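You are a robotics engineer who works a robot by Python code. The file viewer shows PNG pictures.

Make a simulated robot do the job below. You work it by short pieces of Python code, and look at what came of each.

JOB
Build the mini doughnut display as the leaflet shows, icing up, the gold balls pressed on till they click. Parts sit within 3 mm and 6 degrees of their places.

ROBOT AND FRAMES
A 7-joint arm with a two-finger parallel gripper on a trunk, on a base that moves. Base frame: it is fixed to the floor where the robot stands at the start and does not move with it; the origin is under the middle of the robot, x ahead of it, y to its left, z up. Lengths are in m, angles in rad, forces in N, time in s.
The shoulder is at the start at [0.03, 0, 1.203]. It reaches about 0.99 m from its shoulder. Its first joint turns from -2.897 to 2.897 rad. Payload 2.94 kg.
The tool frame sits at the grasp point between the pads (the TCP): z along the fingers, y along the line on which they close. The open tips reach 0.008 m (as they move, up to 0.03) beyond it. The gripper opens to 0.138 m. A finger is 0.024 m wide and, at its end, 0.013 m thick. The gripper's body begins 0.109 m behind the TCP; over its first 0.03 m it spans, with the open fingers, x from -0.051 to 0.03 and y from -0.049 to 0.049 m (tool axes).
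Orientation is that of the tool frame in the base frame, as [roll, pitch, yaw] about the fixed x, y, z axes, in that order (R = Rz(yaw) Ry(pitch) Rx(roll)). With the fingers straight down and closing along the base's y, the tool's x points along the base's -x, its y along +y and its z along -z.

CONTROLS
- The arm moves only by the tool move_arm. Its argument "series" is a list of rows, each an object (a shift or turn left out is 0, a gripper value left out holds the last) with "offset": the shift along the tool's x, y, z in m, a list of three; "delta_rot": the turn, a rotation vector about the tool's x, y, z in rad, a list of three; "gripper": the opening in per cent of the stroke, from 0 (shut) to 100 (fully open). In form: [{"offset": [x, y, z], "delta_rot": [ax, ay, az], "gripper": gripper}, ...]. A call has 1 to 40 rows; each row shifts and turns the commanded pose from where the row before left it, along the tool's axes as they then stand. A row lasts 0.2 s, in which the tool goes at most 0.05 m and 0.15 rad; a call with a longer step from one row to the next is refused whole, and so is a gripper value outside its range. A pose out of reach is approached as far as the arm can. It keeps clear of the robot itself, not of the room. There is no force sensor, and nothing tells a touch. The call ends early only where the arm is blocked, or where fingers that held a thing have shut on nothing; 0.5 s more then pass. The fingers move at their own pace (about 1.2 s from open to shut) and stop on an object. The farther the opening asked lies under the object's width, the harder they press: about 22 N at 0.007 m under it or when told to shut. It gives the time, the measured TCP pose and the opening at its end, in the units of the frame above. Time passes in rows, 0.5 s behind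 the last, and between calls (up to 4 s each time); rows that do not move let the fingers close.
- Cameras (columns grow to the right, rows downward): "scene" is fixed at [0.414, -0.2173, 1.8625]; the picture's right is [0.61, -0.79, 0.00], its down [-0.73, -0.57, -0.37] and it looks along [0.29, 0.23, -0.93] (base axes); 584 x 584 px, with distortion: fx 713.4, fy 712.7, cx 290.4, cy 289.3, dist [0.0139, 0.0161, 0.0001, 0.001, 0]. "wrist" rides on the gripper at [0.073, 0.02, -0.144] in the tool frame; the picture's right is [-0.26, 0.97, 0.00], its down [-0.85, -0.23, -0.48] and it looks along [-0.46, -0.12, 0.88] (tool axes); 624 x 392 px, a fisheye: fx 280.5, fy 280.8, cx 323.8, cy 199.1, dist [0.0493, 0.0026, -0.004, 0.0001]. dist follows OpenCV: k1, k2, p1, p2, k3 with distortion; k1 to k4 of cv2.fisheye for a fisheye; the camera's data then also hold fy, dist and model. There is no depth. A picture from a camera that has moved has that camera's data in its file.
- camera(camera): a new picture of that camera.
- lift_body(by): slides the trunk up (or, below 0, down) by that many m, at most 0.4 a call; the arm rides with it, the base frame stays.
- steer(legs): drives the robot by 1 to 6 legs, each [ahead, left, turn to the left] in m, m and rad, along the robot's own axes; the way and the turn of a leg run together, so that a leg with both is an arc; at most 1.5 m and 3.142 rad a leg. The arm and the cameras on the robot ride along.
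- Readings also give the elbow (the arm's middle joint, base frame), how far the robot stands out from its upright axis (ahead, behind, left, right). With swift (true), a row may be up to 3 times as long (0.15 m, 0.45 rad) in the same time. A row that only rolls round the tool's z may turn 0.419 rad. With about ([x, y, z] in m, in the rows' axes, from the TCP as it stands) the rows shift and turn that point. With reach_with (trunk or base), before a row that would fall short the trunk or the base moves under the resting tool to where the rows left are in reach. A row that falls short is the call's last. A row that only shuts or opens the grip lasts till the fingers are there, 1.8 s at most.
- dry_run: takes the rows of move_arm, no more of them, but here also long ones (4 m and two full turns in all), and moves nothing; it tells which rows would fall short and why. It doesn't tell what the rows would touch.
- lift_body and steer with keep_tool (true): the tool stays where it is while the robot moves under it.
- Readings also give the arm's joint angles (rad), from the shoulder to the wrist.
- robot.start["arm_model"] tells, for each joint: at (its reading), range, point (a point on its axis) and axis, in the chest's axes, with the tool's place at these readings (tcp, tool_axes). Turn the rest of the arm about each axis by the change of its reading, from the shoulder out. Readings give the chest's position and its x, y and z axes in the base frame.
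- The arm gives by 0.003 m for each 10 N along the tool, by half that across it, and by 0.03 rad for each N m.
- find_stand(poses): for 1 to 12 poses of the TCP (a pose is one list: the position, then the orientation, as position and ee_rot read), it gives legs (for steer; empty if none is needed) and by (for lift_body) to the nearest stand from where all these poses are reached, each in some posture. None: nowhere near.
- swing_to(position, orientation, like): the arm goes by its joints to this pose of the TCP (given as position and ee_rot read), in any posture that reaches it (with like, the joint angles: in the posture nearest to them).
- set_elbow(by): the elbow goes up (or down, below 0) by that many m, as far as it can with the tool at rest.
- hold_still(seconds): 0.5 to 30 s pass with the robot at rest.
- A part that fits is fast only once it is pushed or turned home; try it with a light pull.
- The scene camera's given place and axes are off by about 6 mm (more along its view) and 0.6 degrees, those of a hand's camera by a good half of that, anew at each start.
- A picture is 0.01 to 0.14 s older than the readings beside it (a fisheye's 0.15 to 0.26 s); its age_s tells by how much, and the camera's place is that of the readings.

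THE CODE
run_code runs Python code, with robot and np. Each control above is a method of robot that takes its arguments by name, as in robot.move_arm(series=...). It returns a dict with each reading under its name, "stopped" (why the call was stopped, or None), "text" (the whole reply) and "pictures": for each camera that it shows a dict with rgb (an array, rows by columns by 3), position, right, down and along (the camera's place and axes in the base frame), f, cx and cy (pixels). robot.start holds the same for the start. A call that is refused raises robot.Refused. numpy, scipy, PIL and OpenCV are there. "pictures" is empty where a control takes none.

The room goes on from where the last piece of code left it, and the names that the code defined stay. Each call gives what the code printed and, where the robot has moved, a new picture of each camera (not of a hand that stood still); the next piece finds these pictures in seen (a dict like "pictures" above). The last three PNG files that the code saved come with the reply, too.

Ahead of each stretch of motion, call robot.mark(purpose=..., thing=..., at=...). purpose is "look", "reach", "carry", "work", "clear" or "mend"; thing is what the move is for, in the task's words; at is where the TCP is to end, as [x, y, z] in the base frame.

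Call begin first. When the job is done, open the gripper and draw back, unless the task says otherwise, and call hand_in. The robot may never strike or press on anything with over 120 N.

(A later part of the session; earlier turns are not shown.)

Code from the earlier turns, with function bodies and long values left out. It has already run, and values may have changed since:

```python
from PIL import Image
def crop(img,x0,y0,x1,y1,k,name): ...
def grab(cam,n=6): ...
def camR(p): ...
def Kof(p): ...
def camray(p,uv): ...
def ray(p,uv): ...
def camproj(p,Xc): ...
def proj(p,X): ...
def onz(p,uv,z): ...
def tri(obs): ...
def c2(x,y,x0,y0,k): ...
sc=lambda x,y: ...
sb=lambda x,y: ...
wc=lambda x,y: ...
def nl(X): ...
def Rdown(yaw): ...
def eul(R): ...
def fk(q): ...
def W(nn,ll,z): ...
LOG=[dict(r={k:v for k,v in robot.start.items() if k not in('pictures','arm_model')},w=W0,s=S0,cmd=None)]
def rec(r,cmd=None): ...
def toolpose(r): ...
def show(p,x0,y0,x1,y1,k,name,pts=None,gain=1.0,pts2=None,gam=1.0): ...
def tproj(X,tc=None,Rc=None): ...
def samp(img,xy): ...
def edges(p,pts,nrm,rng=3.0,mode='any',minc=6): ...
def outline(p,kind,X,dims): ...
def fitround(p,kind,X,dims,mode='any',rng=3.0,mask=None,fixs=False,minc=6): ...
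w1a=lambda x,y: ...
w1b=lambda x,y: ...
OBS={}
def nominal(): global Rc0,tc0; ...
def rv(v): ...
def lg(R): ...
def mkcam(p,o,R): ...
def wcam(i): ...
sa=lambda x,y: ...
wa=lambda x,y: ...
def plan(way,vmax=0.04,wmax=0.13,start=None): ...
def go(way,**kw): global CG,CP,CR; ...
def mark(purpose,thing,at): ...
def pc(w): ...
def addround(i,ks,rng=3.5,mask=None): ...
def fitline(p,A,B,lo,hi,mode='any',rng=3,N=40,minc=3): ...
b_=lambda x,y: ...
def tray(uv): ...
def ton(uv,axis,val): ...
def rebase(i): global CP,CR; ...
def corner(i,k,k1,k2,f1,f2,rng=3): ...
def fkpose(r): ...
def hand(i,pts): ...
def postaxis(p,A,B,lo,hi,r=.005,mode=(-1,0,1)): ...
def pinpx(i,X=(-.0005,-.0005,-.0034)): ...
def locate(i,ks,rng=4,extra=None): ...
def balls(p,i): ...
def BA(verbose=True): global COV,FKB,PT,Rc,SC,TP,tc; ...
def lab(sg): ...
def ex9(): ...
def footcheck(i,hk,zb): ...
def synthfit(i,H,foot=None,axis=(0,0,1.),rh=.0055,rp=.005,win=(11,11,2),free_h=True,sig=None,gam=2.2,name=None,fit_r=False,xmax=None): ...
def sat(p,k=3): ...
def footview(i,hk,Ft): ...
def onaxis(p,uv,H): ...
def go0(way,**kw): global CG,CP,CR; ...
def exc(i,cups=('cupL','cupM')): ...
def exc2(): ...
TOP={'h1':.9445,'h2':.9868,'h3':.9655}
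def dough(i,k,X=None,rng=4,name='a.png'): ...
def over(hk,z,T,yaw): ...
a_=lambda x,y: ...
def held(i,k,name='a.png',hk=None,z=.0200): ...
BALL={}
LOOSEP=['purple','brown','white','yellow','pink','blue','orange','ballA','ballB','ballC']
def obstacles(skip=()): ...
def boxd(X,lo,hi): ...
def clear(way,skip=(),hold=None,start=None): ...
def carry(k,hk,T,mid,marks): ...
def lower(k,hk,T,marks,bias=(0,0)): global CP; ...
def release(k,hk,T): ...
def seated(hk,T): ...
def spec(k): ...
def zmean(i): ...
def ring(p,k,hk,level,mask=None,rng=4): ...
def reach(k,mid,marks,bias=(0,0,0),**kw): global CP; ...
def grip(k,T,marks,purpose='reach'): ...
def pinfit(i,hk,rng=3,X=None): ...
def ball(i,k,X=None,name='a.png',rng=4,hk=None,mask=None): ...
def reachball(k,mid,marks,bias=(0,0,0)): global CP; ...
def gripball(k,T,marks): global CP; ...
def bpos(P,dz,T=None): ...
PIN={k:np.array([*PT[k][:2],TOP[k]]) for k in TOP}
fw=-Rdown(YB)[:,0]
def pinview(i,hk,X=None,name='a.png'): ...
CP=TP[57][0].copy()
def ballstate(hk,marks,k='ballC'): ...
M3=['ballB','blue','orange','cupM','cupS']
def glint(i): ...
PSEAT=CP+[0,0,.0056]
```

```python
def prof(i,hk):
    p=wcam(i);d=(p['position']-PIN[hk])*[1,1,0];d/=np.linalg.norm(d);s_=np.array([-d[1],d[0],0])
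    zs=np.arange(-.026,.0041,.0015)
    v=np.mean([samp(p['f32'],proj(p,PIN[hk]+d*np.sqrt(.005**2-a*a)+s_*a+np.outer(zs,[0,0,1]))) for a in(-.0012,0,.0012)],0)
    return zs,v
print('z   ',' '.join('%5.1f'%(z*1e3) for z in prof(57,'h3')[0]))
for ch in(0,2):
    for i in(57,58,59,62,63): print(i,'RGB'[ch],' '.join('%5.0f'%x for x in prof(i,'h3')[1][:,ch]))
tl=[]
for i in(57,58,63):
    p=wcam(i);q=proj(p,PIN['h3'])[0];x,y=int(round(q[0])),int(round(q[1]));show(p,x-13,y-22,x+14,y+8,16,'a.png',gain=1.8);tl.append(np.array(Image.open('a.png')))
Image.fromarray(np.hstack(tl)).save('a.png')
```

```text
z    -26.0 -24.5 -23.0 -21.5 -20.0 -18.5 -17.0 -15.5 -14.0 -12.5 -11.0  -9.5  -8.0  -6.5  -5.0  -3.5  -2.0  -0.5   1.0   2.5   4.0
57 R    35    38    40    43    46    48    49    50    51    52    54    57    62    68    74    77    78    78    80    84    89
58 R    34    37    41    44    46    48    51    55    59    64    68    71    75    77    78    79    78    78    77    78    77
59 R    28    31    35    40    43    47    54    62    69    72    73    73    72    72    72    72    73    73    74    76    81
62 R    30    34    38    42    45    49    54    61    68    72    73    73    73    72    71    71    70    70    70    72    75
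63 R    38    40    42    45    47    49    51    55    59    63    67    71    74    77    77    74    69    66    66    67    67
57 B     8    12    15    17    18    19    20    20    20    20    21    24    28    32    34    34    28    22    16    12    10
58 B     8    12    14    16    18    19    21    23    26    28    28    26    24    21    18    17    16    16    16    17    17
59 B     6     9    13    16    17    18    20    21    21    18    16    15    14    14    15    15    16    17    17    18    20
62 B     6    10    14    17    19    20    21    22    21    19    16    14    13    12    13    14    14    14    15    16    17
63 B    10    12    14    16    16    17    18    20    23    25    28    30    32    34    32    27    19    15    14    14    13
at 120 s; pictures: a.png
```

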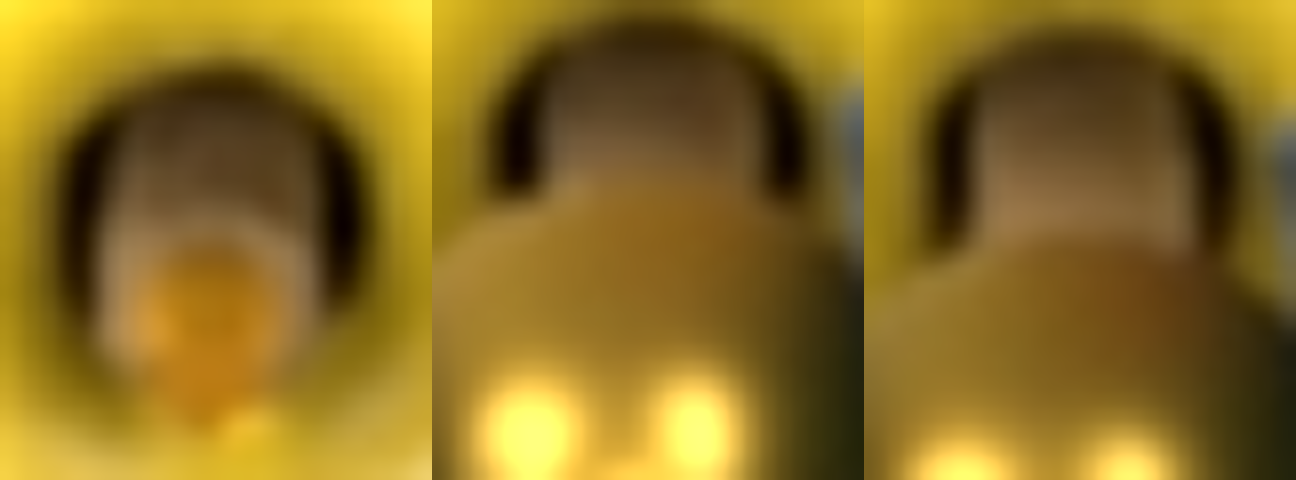

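```python
PUP=CP.copy()
e=go([dict(p=CP+fw*.003,v=.0016),dict(n=2)]);T=ballstate('h3',M3);print(glint(len(LOG)-1))
pinview(len(LOG)-1,'h3',name='b.png')
```

```text
LOG 64
time: 121.3
position: [0.7803, 0.0334, 1.0043]
ee_rot: [-3.139, -0.002, -2.362]
gripper_width: 0.0231
joint angles: [0.284, 0.648, 0.33, 1.648, -0.258, 0.89, -0.241]
elbow: [0.5256, -0.1062, 1.4715]
joints allow a turn about the tool's z of: [4.189, -3.316]
trunk travel left (down, up): [-0.423, 0.03]
robot x, y, heading: [0.2583, -0.1555, 0.39]
stands out: [0.61, 0.283, 0.283, 0.283]
chest position: [0.2583, -0.1561, 1.2026]
chest axes: [[0.9245, 0.3811, 0.0], [-0.3811, 0.9245, 0.0], [0.0, 0.0, 1.0]]
rows 4 stopped None cmd [0.7817 0.0338 1.0048] err mm [-1.4 -0.4 -0.5] cam-err mm [-0.2  0.9 -0.2] rot err mrad [-3.2 -0.4 -1.4]
64 ballB [0.  0.1 0. ] 11.62 69 0.06
64 blue [ 0.3 -0.1  0. ] 28.55 67 0.13
64 orange [ 1.  -0.9  0. ] 29.05 13 0.04
64 cupM [0.6 0.2 0. ] 5.24 72 0.05
64 cupS [0.4 0.3 0. ] 5.23 72 0.05
located 64 [0.781  0.0336 1.004 ] vs cmd mm [-0.6 -0.2 -0.8] mrad [-3.1 -0.  -2.1] vs reading [ 0.7  0.2 -0.3] fk-cmd [ 0.3  0.  -1.3] cost 2.9
ball(by grip) - pin mm [ 0.91  1.69 14.36] chest tilt 0.0 zmean-cmd -0.8
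ballC [0.7821 0.0339 0.9799] in tool mm [-1.02 -0.46 24.12] uv [326.12 179.27] r 11.82 44
[323.8103 182.2485]
at 121 s; pictures: scene, wrist, a.png, b.png
```

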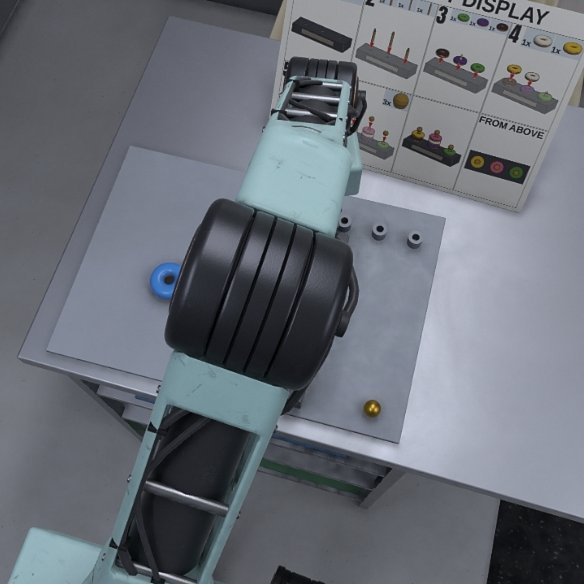

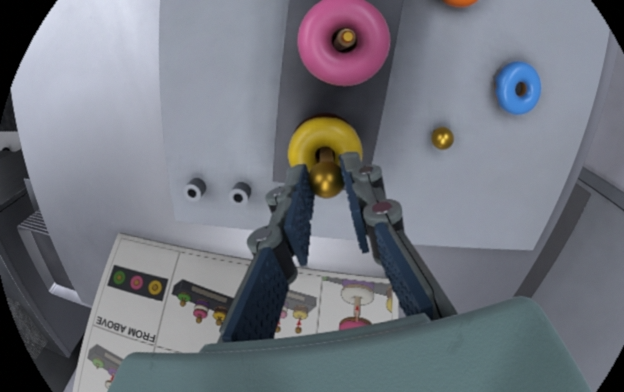

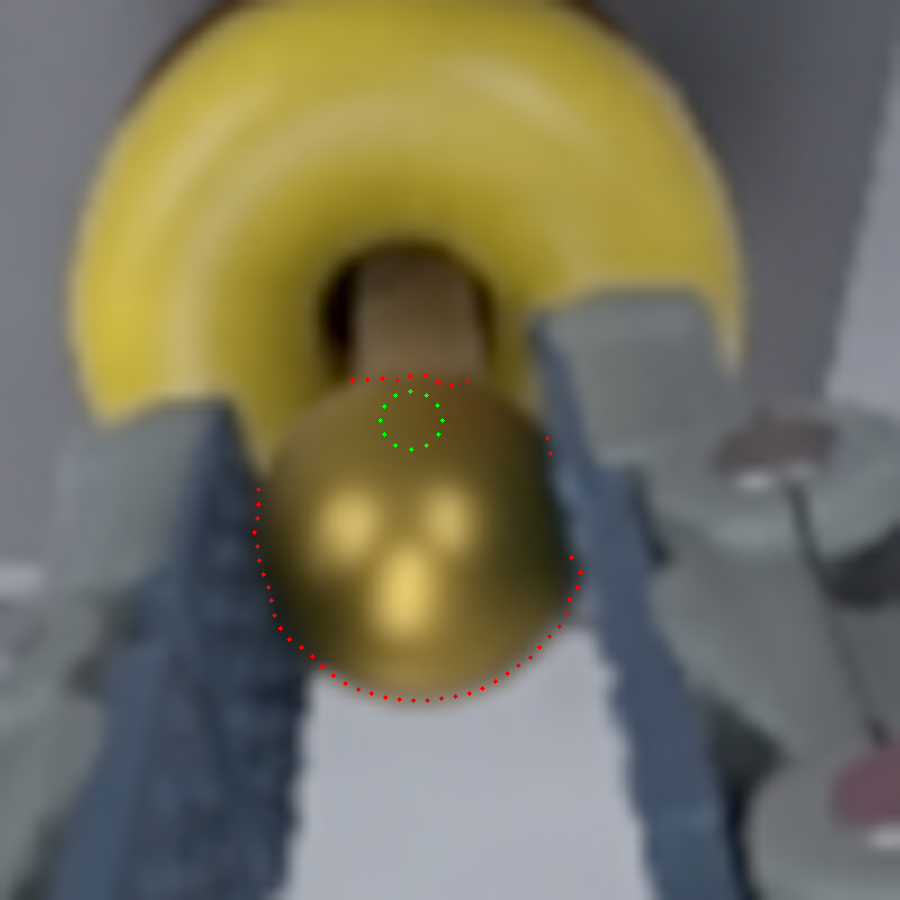

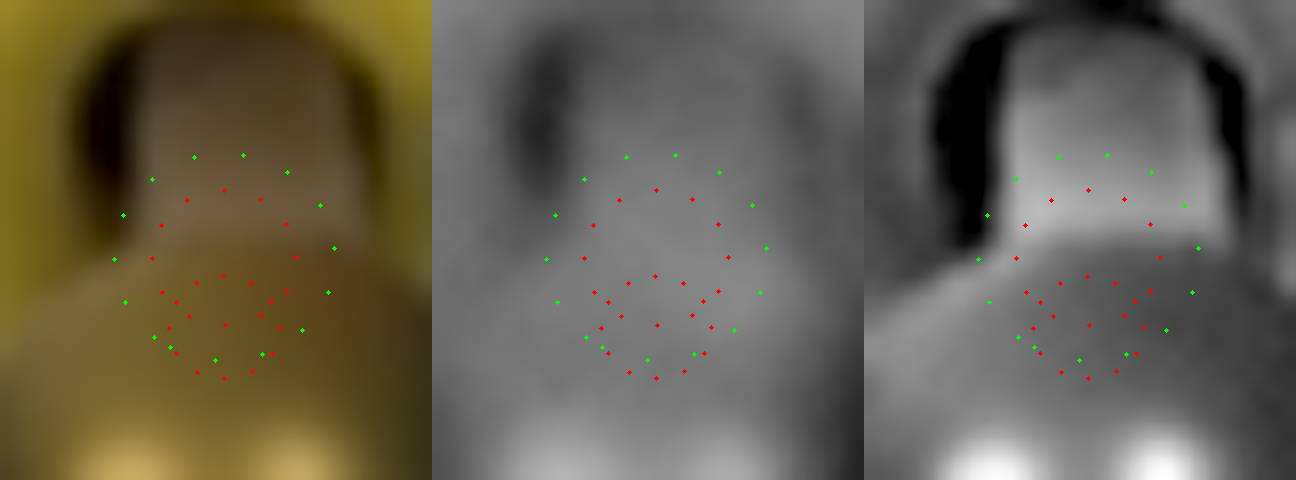

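```python
mark('work','gold ball',PSEAT)
e=go([dict(p=PUP+[0,0,-.001]),dict(p=PSEAT+[-.0002,0,.002],v=.006),dict(p=PSEAT+[-.0004,-.0002,-.0035],v=.003),dict(n=2)]);T=ballstate('h3',M3);print(glint(len(LOG)-1))
```

```text
LOG 65
time: 122.8
position: [0.7797, 0.0318, 0.9896]
ee_rot: [-3.139, 0.001, -2.362]
gripper_width: 0.0231
joint angles: [0.283, 0.667, 0.321, 1.665, -0.267, 0.85, -0.239]
elbow: [0.5309, -0.1076, 1.4625]
joints allow a turn about the tool's z of: [4.189, -3.316]
trunk travel left (down, up): [-0.423, 0.03]
robot x, y, heading: [0.2583, -0.1555, 0.39]
stands out: [0.608, 0.283, 0.283, 0.283]
chest position: [0.2566, -0.1552, 1.2035]
chest axes: [[0.9245, 0.3811, 0.0006], [-0.3811, 0.9245, 0.0], [-0.0006, -0.0002, 1.0]]
rows 7 stopped None cmd [0.7791 0.0315 0.9867] err mm [0.6 0.3 2.9] cam-err mm [0.1 0.1 2.8] rot err mrad [-1.1 -2.5 -1.4]
65 ballB [-0.3  0.8  0. ] 11.7 72 0.07
65 blue [-0.5  0.9  0. ] 28.7 64 0.14
65 orange [-0.  -0.5  0. ] 29.35 11 0.05
65 cupM [0.9 0.2 0. ] 5.22 72 0.04
65 cupS [0.4 0.4 0. ] 5.25 72 0.04
located 65 [0.7798 0.0314 0.9888] vs cmd mm [ 0.7 -0.1  2.1] mrad [-1.1 -2.6 -1.8] vs reading [ 0.1 -0.4 -0.8] fk-cmd [1.  0.7 2.9] cost 4.7
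ball(by grip) - pin mm [-0.23 -0.43 -0.8 ] chest tilt 0.0006 zmean-cmd 2.6
ballC [0.7806 0.0309 0.9647] in tool mm [-0.14 -0.88 24.13] uv [325.15 178.24] r 11.3 35
[323.8932 182.351 ]
at 123 s; pictures: scene, wrist, a.png
```

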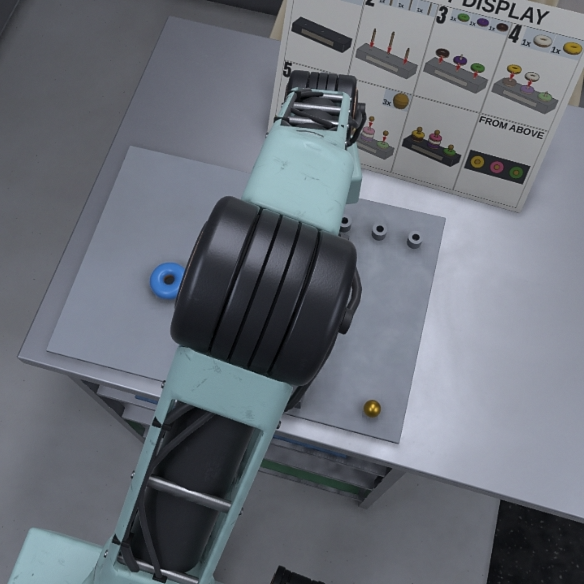

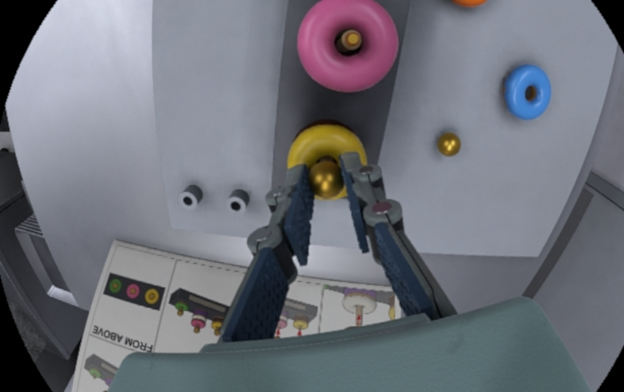

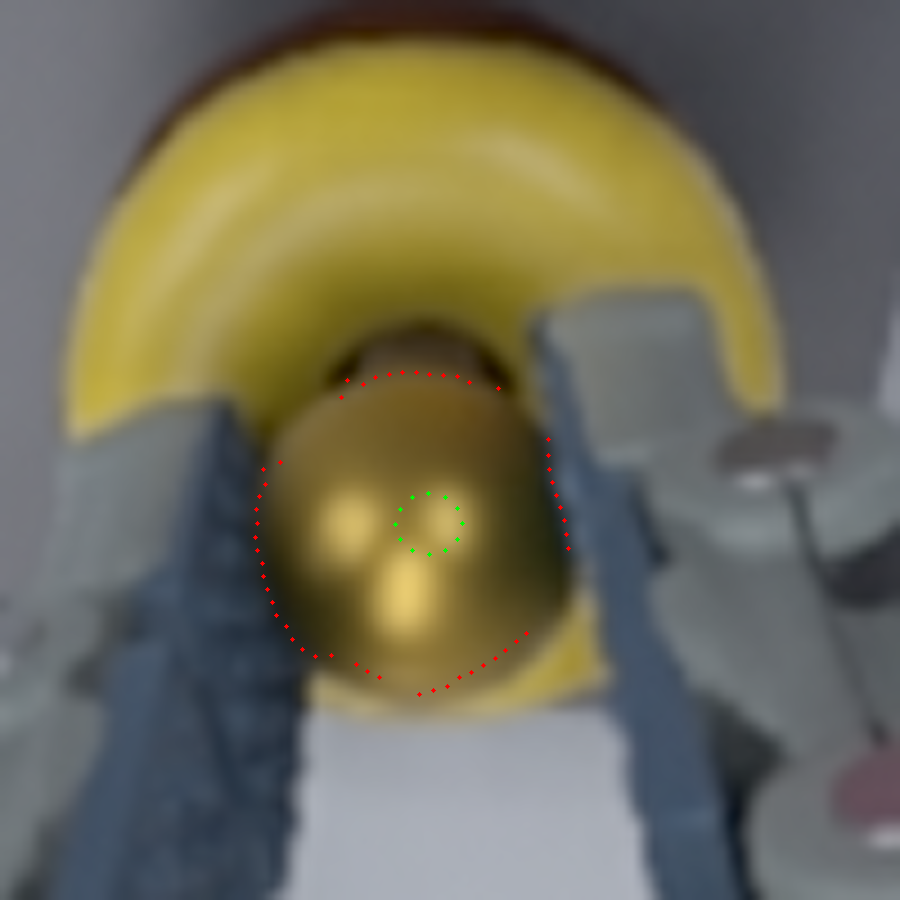

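```python
def releaseball(hk,up):
    p0=CP+[0,0,up];zu=TOP[hk]+.054;BALL[hk]=1
    mark('clear','gold ball',[*p0[:2],zu])
    return go0([dict(p=p0),dict(g=pc(.042)),dict(p=[*p0[:2],zu],v=.02)])
releaseball('h3',.0035)
T=reachball('ballB',[dict(p=W(.725,-.205,1.018),v=.035),dict(p=W(.719,-.157,.985),v=.035)],['blue','orange'],bias=(.0004,0,-.0003))
```

```text
rows 4 stopped None t 124.3 err mm [ 1.8  2.1 -1.4] width 0.0415
clearance mm {'h3': 9, 'stand': 23, 'ballB': 9}
every row is in reach
LOG 66
time: 126.4
position: [0.7212, 0.1394, 0.9011]
ee_rot: [-3.137, 0.003, -2.362]
gripper_width: 0.0415
joint angles: [0.028, 0.817, 0.29, 1.696, -0.344, 0.677, 0.058]
elbow: [0.5467, -0.034, 1.4258]
joints allow a turn about the tool's z of: [4.014, -3.491]
trunk travel left (down, up): [-0.423, 0.03]
robot x, y, heading: [0.2583, -0.1555, 0.39]
stands out: [0.595, 0.283, 0.283, 0.283]
chest position: [0.2562, -0.1558, 1.2021]
chest axes: [[0.9245, 0.3811, 0.0001], [-0.3811, 0.9245, 0.0], [-0.0001, 0.0, 1.0]]
rows 10 stopped None cmd [0.7208 0.1379 0.9025] err mm [ 0.4  1.5 -1.4] cam-err mm [ 1.4  2.2 -1.9] rot err mrad [-1.2 -5.4 -1.4]
66 blue [0.1 0.5 0. ] 28.77 60 0.19
orange none
located 66 [0.7215 0.1391 0.9008] vs cmd mm [ 0.7  1.2 -1.7] mrad [-1.7 -4.  -1.9] vs reading [ 0.3 -0.3 -0.3] fk-cmd [-0.2  1.3 -1.6] cost 3.4
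ballB [0.7209 0.1379 0.8774] in tool mm [ 1.31 -0.3  23.37] uv [325.44 176.53] r 11.61 70
at 126 s; pictures: scene, wrist, a.png
```

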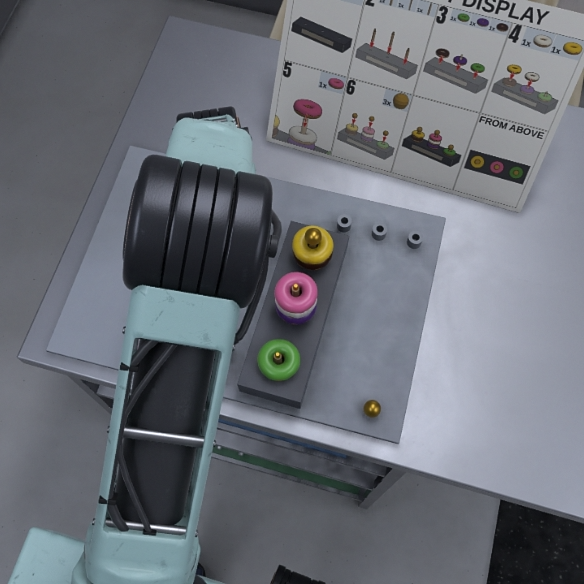

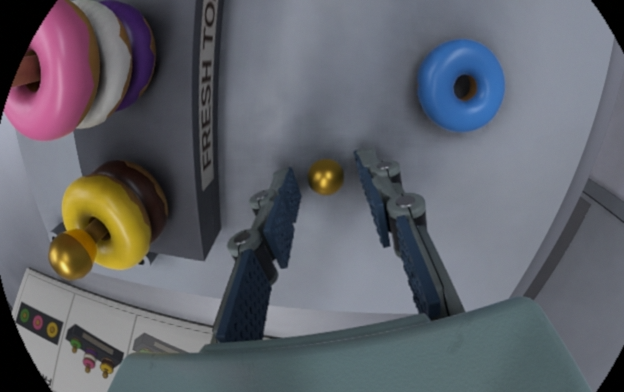

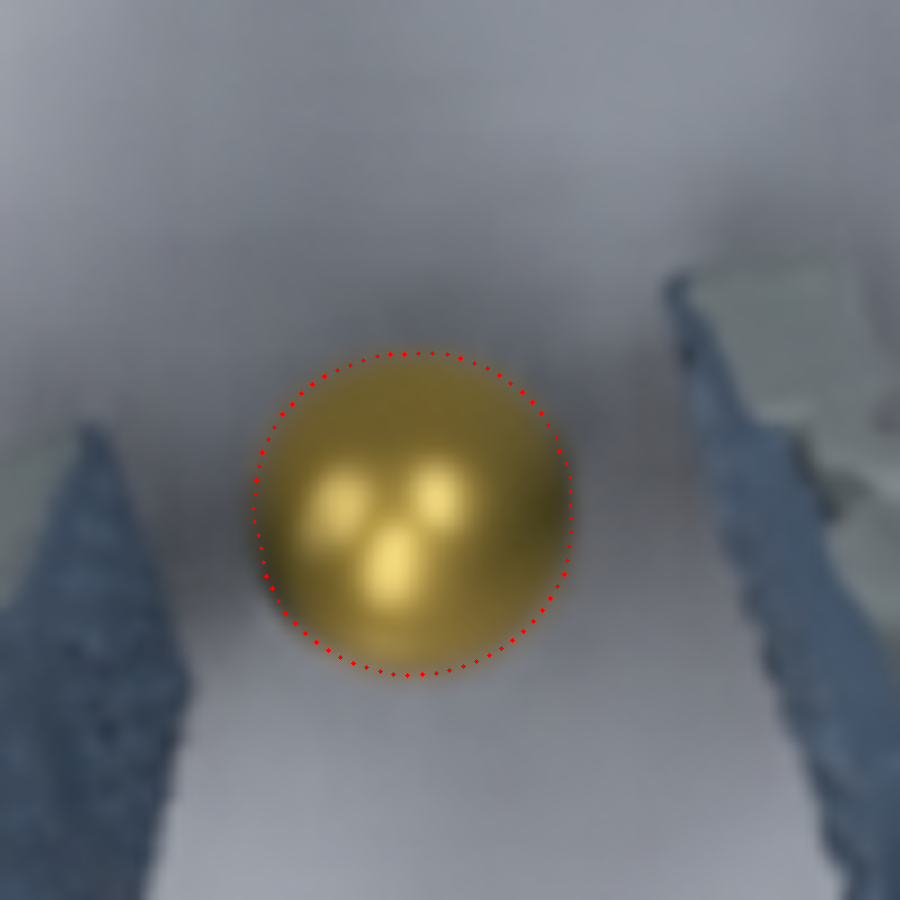

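```python
show(LOG[66]['w'],0,0,240,300,4,'c.png',gam=.7)
T=gripball('ballB',T,['blue'])
if T is not None and abs(LOG[-1]['r']['gripper_width']-.0231)<.002:
    TB=T.copy();LOOSEP.remove('ballB')
    for key in [k for k in OBS if k[1] in('ballB',) and k[0]!='s' and k[0]>=len(LOG)]: OBS.pop(key)
    mark('carry','gold ball',bpos(PIN['h2'],.002))
    s1=bpos(PIN['h2'],.021)+fw*.013
    way=[dict(p=CP+[0,0,.006]),dict(p=CP+[0,0,.02]),dict(p=CP+[0,-.003,.07],v=.025),dict(p=W(.705,-.178,1.018),v=.03),dict(p=W(.68,-.225,1.036),v=.03),dict(p=s1,v=.025),dict(n=2)]
    M2=['ballA','blue','orange','cupM','cupS']
    if clear(way,hold=.012)>.002:
        e=go(way);i=len(LOG)-1;locate(i,M2);T=ball(i,'ballB',hand(i,TB)[0],hk='h2');pinview(i,'h2',name='b.png')
```

```text
LOG 67
time: 127.4
position: [0.7199, 0.1366, 0.9013]
ee_rot: [-3.137, 0.003, -2.362]
gripper_width: 0.0235
joint angles: [0.03, 0.812, 0.29, 1.705, -0.346, 0.672, 0.056]
elbow: [0.5475, -0.0342, 1.4264]
joints allow a turn about the tool's z of: [4.014, -3.665]
trunk travel left (down, up): [-0.423, 0.03]
robot x, y, heading: [0.2583, -0.1555, 0.39]
stands out: [0.593, 0.283, 0.283, 0.283]
chest position: [0.2563, -0.1558, 1.2021]
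chest axes: [[0.9245, 0.3811, 0.0], [-0.3811, 0.9245, 0.0], [0.0, 0.0, 1.0]]
rows 3 stopped None cmd [0.7205 0.138  0.9015] err mm [-0.6 -1.4 -0.2] cam-err mm [-1.5  0.7 -0.1] rot err mrad [-1.2 -5.4 -1.4]
67 blue [-0.7  0.7  0. ] 28.82 60 0.14
located 67 [0.7203 0.1371 0.9012] vs cmd mm [-0.2 -0.9 -0.3] mrad [-1.4 -4.2 -0.5] vs reading [ 0.4  0.5 -0.1] fk-cmd [-0.9 -0.5 -0.2] cost 5.7
z 0.9013394507901042
ballB [0.7211 0.1375 0.8774] in tool mm [-0.82 -0.27 23.76] uv [326.32 179.16] r 11.68 62
clearance mm {'h2': 11, 'stand': 23, 'blue': 29}
LOG 68
time: 130.2
position: [0.7103, 0.0068, 1.0316]
ee_rot: [-3.137, 0.003, -2.362]
gripper_width: 0.0235
joint angles: [0.339, 0.428, 0.351, 1.925, -0.201, 0.819, -0.271]
elbow: [0.4633, -0.1207, 1.5169]
joints allow a turn about the tool's z of: [4.363, -3.491]
trunk travel left (down, up): [-0.423, 0.03]
robot x, y, heading: [0.2583, -0.1555, 0.39]
stands out: [0.534, 0.283, 0.283, 0.283]
chest position: [0.2564, -0.1556, 1.2021]
chest axes: [[0.9245, 0.3812, -0.0002], [-0.3812, 0.9245, -0.0001], [0.0001, 0.0002, 1.0]]
rows 13 stopped None cmd [0.7091 0.0092 1.0316] err mm [ 1.2 -2.4  0. ] cam-err mm [ 1.2 -2.4 -0.8] rot err mrad [-1.2 -5.4 -1.4]
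68 ballA [ 0.3 -0.5  0. ] 11.67 52 0.06
68 blue [ 0.1 -1.4  0. ] 28.37 68 0.1
68 orange [ 0.4 -0.4  0. ] 28.34 72 0.09
68 cupM [ 0.6 -0.1  0. ] 4.98 72 0.06
68 cupS [ 0.  -0.6  0. ] 4.78 72 0.13
located 68 [0.7103 0.0071 1.0314] vs cmd mm [ 1.2 -2.2 -0.1] mrad [-1.2 -3.8 -1.4] vs reading [ 0.   0.3 -0.2] fk-cmd [ 0.6 -2.6 -0.6] cost 10.1
ballB [0.7113 0.0073 1.0077] in tool mm [-0.85 -0.44 23.76] uv [326.09 179.26] r 11.48 44
at 130 s; pictures: scene, wrist, c.png, a.png, b.png
```

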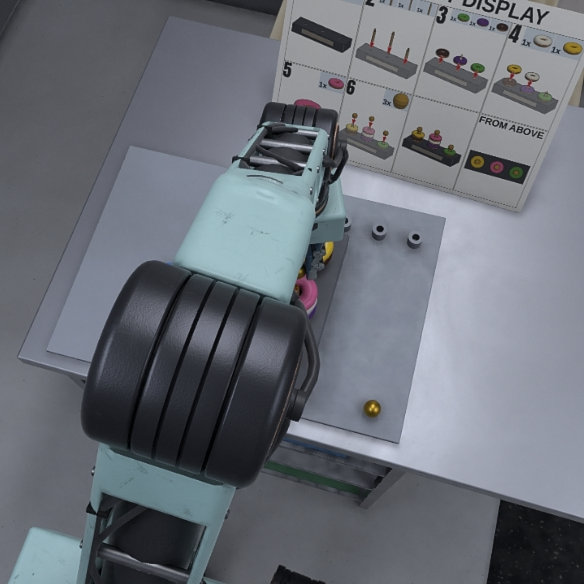

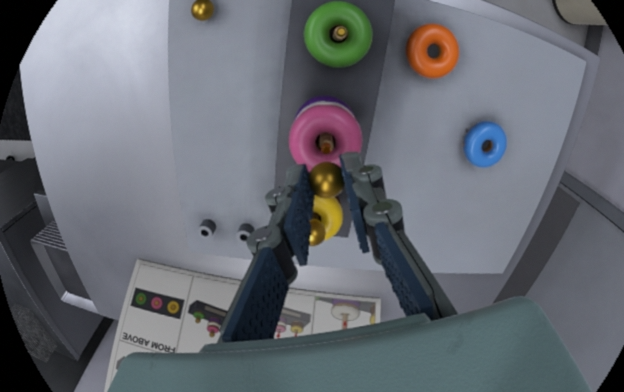

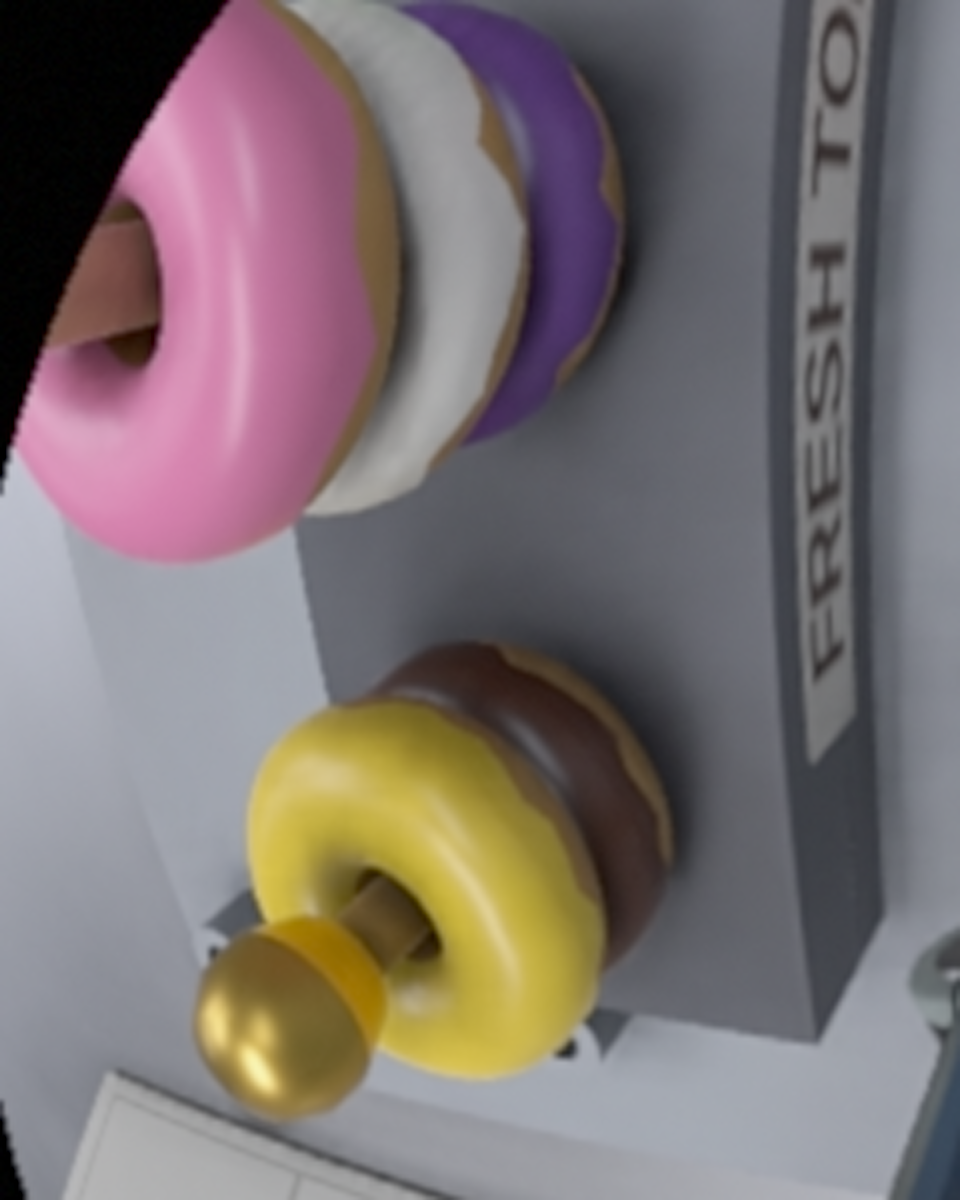

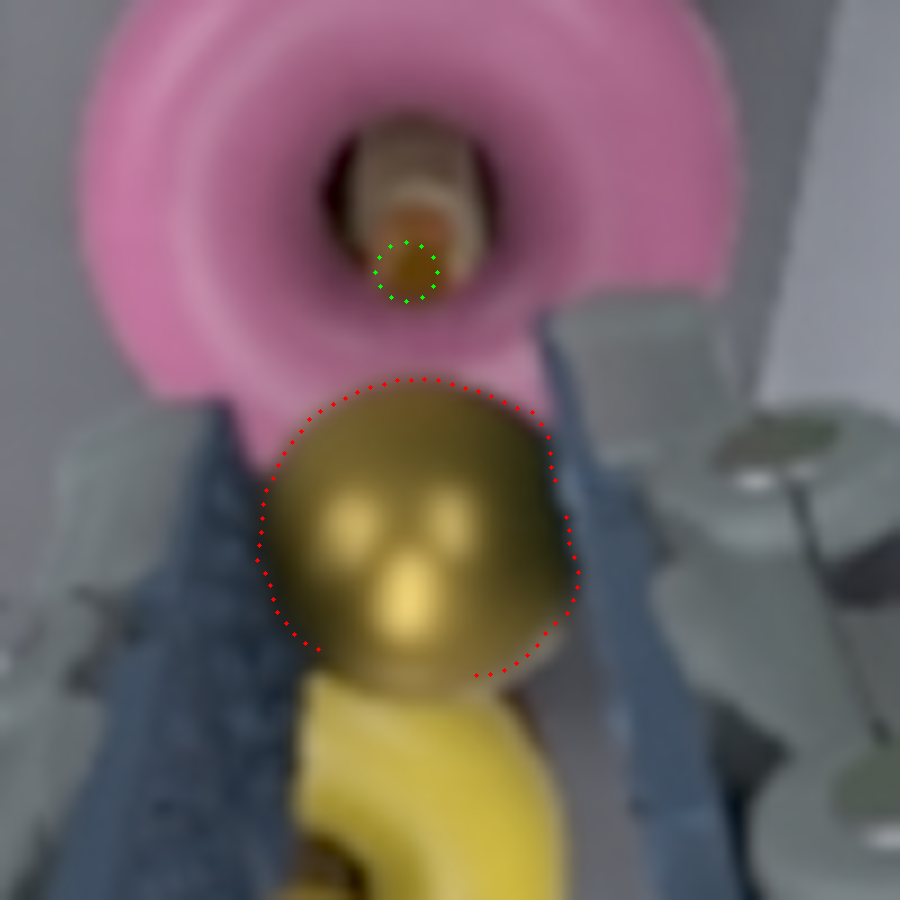

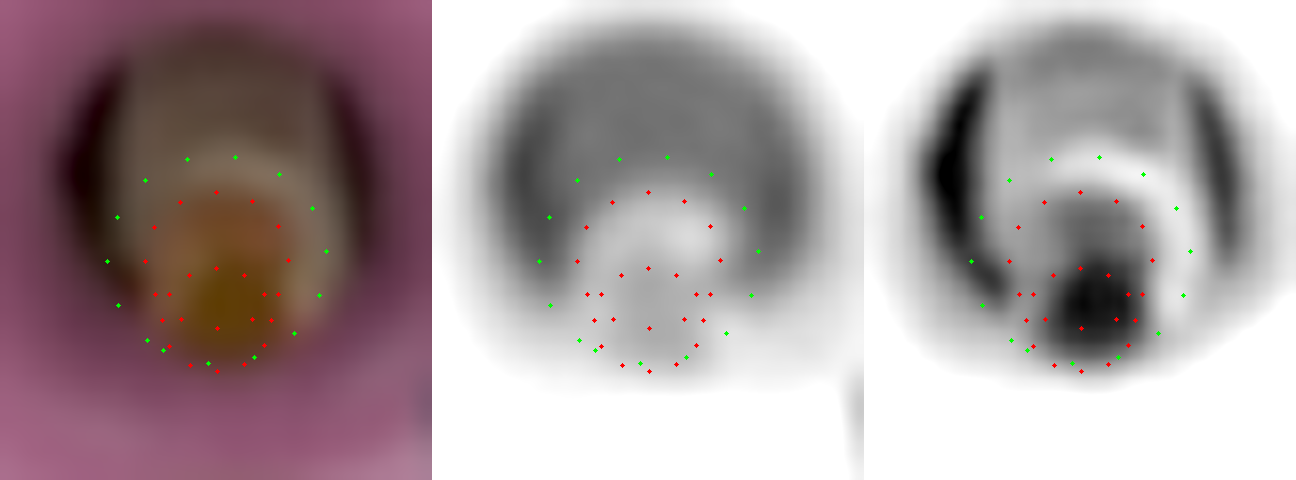

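```python
p=wcam(68);PIN['h2']=onz(p,proj(p,PIN['h2'])[0]+[.65,-.6],TOP['h2']);print((PIN['h2']-PT['h2'])*1e3)
f=pinfit(68,'h1');print('pin S',((f['X']-PIN['h1'])*1e3).round(2),f['n']);PIN['h1']=f['X']
CP=TP[68][0].copy()
e=go([dict(p=bpos(PIN['h2'],.018)),dict(p=bpos(PIN['h2'],.0135),v=.003),dict(n=2)])
T=ballstate('h2',M2,'ballB');print(glint(len(LOG)-1))
```

```text
[-0.2457  0.694  80.2685]
pin S [0.34 1.21 0.  ] 72
LOG 69
time: 131.2
position: [0.6976, 0.0004, 1.0259]
ee_rot: [-3.137, 0.003, -2.362]
gripper_width: 0.0235
joint angles: [0.346, 0.405, 0.351, 1.981, -0.197, 0.784, -0.272]
elbow: [0.4567, -0.1258, 1.5206]
joints allow a turn about the tool's z of: [4.363, -3.491]
trunk travel left (down, up): [-0.423, 0.03]
robot x, y, heading: [0.2583, -0.1555, 0.39]
stands out: [0.52, 0.283, 0.283, 0.283]
chest position: [0.2563, -0.1558, 1.2021]
chest axes: [[0.9245, 0.3811, 0.0], [-0.3811, 0.9245, 0.0], [0.0, 0.0, 1.0]]
rows 5 stopped None cmd [0.6992 0.0003 1.0241] err mm [-1.6  0.1  1.8] cam-err mm [-2.3  0.4  2.2] rot err mrad [-1.2 -5.4 -1.4]
69 ballA [ 0.3 -0.1  0. ] 11.68 72 0.09
69 blue [0.  0.5 0. ] 28.59 70 0.12
69 orange [0.  0.4 0. ] 28.45 72 0.08
69 cupM [ 1.9 -0.1  0. ] 4.95 72 0.05
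69 cupS [1.5 0.1 0. ] 5.01 72 0.06
located 69 [0.697  0.0005 1.0251] vs cmd mm [-2.2  0.2  1.1] mrad [-1.2 -3.7 -0.8] vs reading [-0.6  0.1 -0.8] fk-cmd [-3.   0.8  1.6] cost 5.8
ball(by grip) - pin mm [-2.11  0.21 14.55] chest tilt 0.0 zmean-cmd 1.6
ballB [0.6981 0.0008 1.0014] in tool mm [-0.9  -0.4  23.76] uv [326.16 179.32] r 11.6 44
[324.4636 184.3   ]
at 131 s; pictures: scene, wrist, a.png
```

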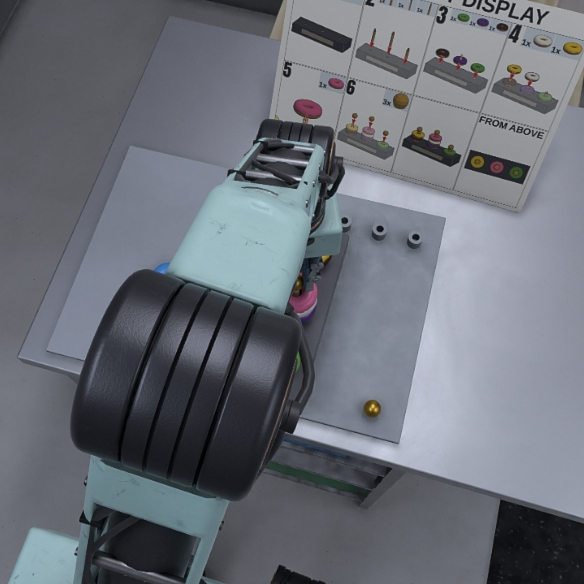

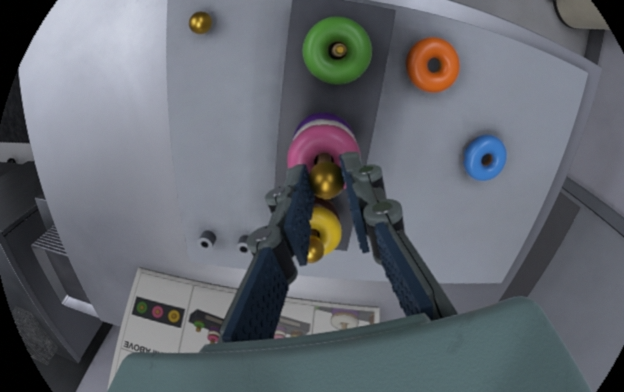

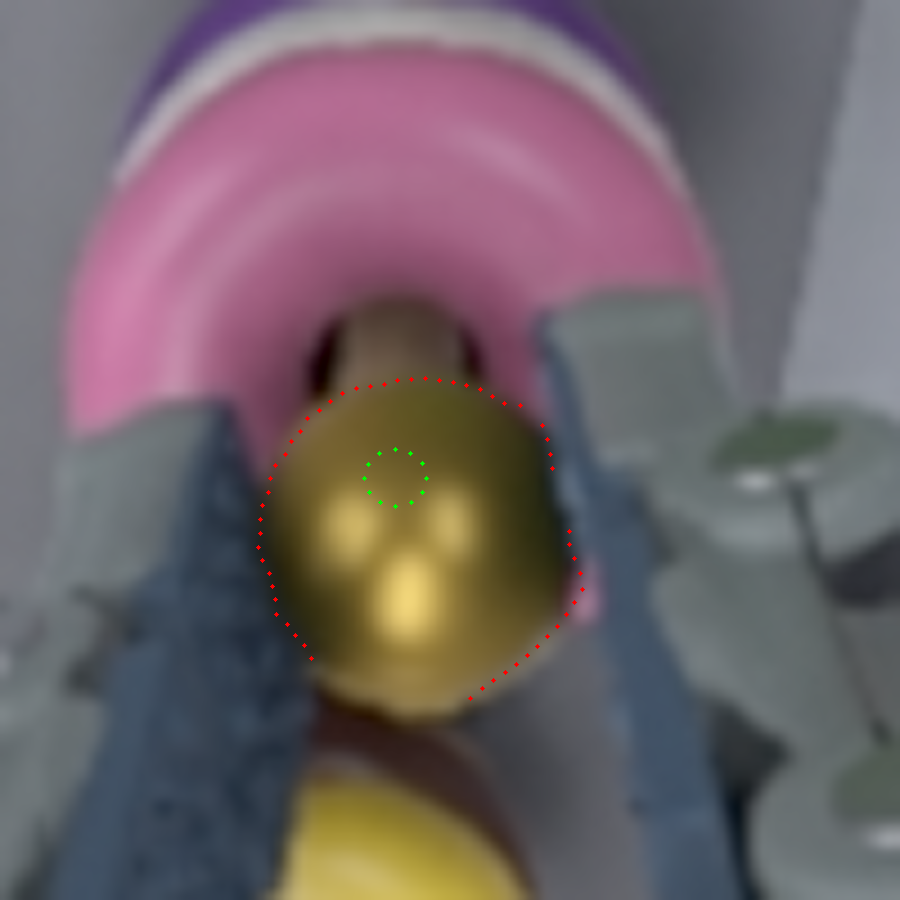

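```python
def off(hk): return hand(len(LOG)-1,TB)[0]-PIN[hk]
TB=np.array([-.00085,-.00035,.02376])
d=off('h2')
e=go([dict(p=CP+[-d[0],-d[1],-.002],n=2),dict(n=2)]);T=ballstate('h2',M2,'ballB')
d=off('h2')
if np.hypot(*d[:2])<.0008:
    mark('work','gold ball',bpos(PIN['h2'],.002))
    e=go([dict(p=CP+[-d[0]*.8,-d[1]*.8,-.001]),dict(p=CP+[-d[0]*.8,-d[1]*.8,.0068-d[2]],v=.0022),dict(n=2)]);T=ballstate('h2',M2,'ballB');print(glint(len(LOG)-1))
```

```text
LOG 70
time: 132.1
position: [0.6995, 0.0022, 1.0241]
ee_rot: [-3.137, 0.003, -2.362]
gripper_width: 0.0235
joint angles: [0.342, 0.414, 0.347, 1.976, -0.201, 0.782, -0.267]
elbow: [0.4579, -0.1259, 1.521]
joints allow a turn about the tool's z of: [4.363, -3.491]
trunk travel left (down, up): [-0.423, 0.03]
robot x, y, heading: [0.2583, -0.1555, 0.39]
stands out: [0.522, 0.283, 0.283, 0.283]
chest position: [0.2563, -0.1558, 1.2021]
chest axes: [[0.9245, 0.3811, 0.0], [-0.3811, 0.9245, 0.0], [0.0, 0.0, 1.0]]
rows 4 stopped None cmd [0.7013 0.0001 1.0221] err mm [-1.8  2.1  2. ] cam-err mm [-2.6  2.7  0.3] rot err mrad [-1.2 -5.4 -1.4]
70 ballA [0.3 0.  0. ] 11.66 69 0.07
70 blue [ 0.3 -0.1  0. ] 28.52 69 0.14
70 orange [0.4 0.1 0. ] 28.43 72 0.07
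70 cupM [ 1.6 -0.2  0. ] 4.99 72 0.05
70 cupS [1.1 0.1 0. ] 4.97 72 0.08
located 70 [0.6988 0.0019 1.0228] vs cmd mm [-2.4  1.9  0.7] mrad [-1.3 -3.3 -1.3] vs reading [-0.7 -0.3 -1.3] fk-cmd [-3.4  1.1  0.9] cost 6.1
ball(by grip) - pin mm [-0.26  1.63 12.2 ] chest tilt 0.0 zmean-cmd 1.0
ballB [0.6997 0.0023 0.999 ] in tool mm [-0.83 -0.27 23.76] uv [326.32 179.18] r 11.65 44
at 132 s; pictures: scene, wrist, a.png
```

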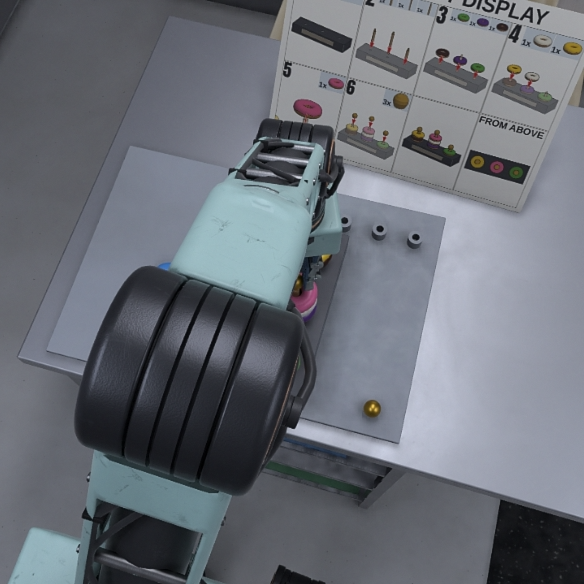

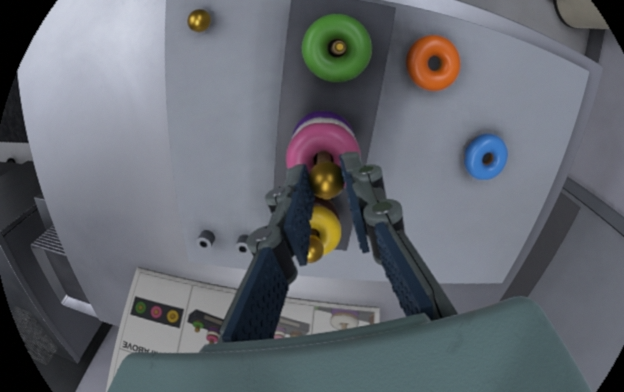

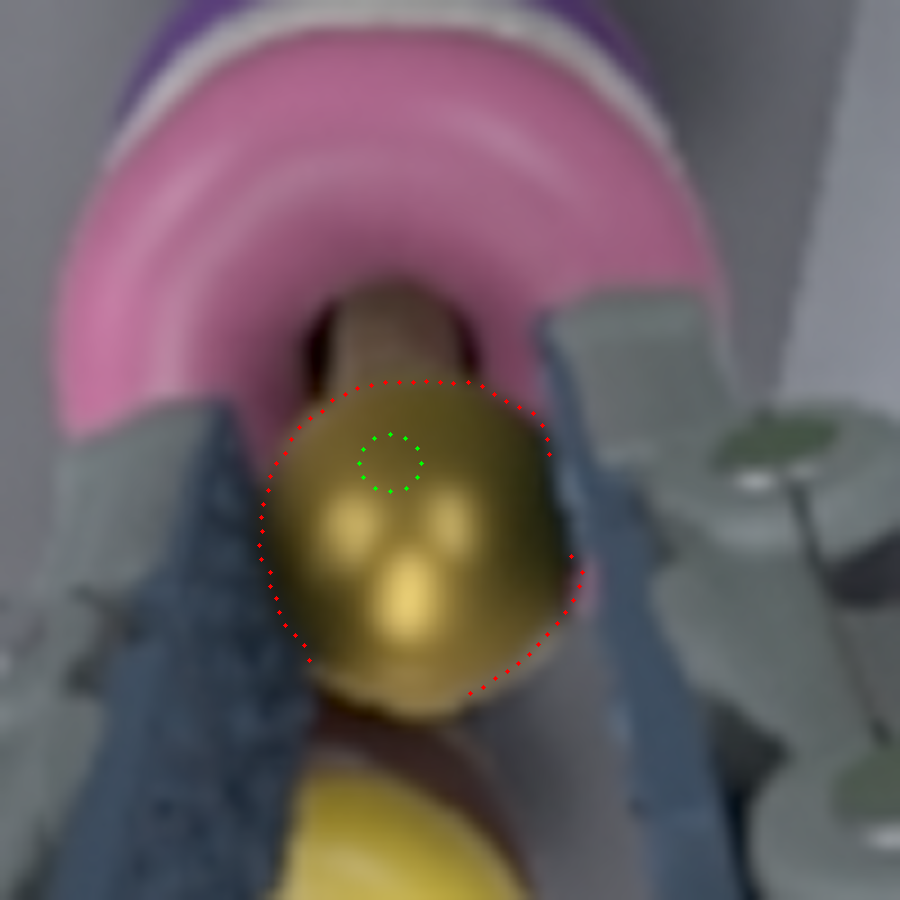

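```python
d=off('h2')
e=go([dict(p=CP+[-d[0],-d[1],-.0004]),dict(n=2)]);T=ballstate('h2',M2,'ballB')
d=off('h2')
if np.hypot(*d[:2])<.0008:
    mark('work','gold ball',bpos(PIN['h2'],.002))
    e=go([dict(p=CP+[-d[0]*.7,-d[1]*.7,-.0007]),dict(p=CP+[-d[0]*.7,-d[1]*.7,.0068-d[2]],v=.0022),dict(n=2)]);T=ballstate('h2',M2,'ballB');print(glint(len(LOG)-1))
```

```text
LOG 71
time: 132.8
position: [0.6993, 0.0012, 1.0221]
ee_rot: [-3.137, 0.003, -2.362]
gripper_width: 0.0235
joint angles: [0.344, 0.415, 0.347, 1.977, -0.201, 0.777, -0.271]
elbow: [0.4593, -0.1242, 1.5214]
joints allow a turn about the tool's z of: [4.363, -3.491]
trunk travel left (down, up): [-0.423, 0.03]
robot x, y, heading: [0.2583, -0.1555, 0.39]
stands out: [0.521, 0.283, 0.283, 0.283]
chest position: [0.2563, -0.1558, 1.2021]
chest axes: [[0.9245, 0.3811, 0.0], [-0.3811, 0.9245, 0.0], [0.0, 0.0, 1.0]]
rows 3 stopped None cmd [ 0.7015 -0.0016  1.0217] err mm [-2.2  2.8  0.4] cam-err mm [-2.8  2.5 -0.3] rot err mrad [-1.2 -5.4 -1.4]
71 ballA [0.5 0.5 0. ] 11.64 72 0.06
71 blue [0.3 0.3 0. ] 28.51 68 0.11
71 orange [0.4 0.5 0. ] 28.43 72 0.11
71 cupM [1.6 0.5 0. ] 5.04 72 0.06
71 cupS [1.2 0.5 0. ] 5.0 72 0.06
located 71 [0.6988 0.0004 1.0216] vs cmd mm [-2.7  2.  -0.1] mrad [-1.2 -3.7 -1.5] vs reading [-0.5 -0.8 -0.5] fk-cmd [-2.8  2.4  0.6] cost 5.7
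ball(by grip) - pin mm [-0.23  0.1  11.02] chest tilt 0.0 zmean-cmd 0.2
ballB [0.6998 0.0008 0.9978] in tool mm [-0.89 -0.34 23.76] uv [326.25 179.29] r 11.67 44
LOG 72
time: 133.9
position: [0.6984, 0.0001, 1.0189]
ee_rot: [-3.137, 0.003, -2.362]
gripper_width: 0.0235
joint angles: [0.342, 0.422, 0.344, 1.979, -0.204, 0.77, -0.269]
elbow: [0.4573, -0.124, 1.5168]
joints allow a turn about the tool's z of: [4.363, -3.491]
trunk travel left (down, up): [-0.423, 0.03]
robot x, y, heading: [0.2583, -0.1555, 0.39]
stands out: [0.521, 0.283, 0.283, 0.283]
chest position: [0.2563, -0.1558, 1.2021]
chest axes: [[0.9245, 0.3811, 0.0], [-0.3811, 0.9245, 0.0], [0.0, 0.0, 1.0]]
rows 5 stopped None cmd [ 0.7017 -0.0016  1.0174] err mm [-3.3  1.7  1.5] cam-err mm [-3.3  2.5  0.2] rot err mrad [-1.2 -5.4 -1.4]
72 ballA [-0.1  0.2  0. ] 11.67 72 0.06
72 blue [-0.2  0.2  0. ] 28.48 67 0.12
72 orange [-0.   0.2  0. ] 28.45 72 0.09
72 cupM [1.  0.1 0. ] 5.02 72 0.05
72 cupS [0.7 0.2 0. ] 5.02 72 0.06
located 72 [0.6988 0.0002 1.018 ] vs cmd mm [-2.9  1.8  0.6] mrad [-1.3 -3.9 -1. ] vs reading [ 0.4  0.1 -0.9] fk-cmd [-3.2  2.   1.2] cost 3.5
ball(by grip) - pin mm [-0.24 -0.16  7.49] chest tilt 0.0 zmean-cmd 0.9
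ballB [0.6998 0.0005 0.9943] in tool mm [-0.9  -0.34 23.76] uv [326.24 179.29] r 11.68 46
[324.4464 184.141 ]
at 134 s; pictures: scene, wrist, a.png
```

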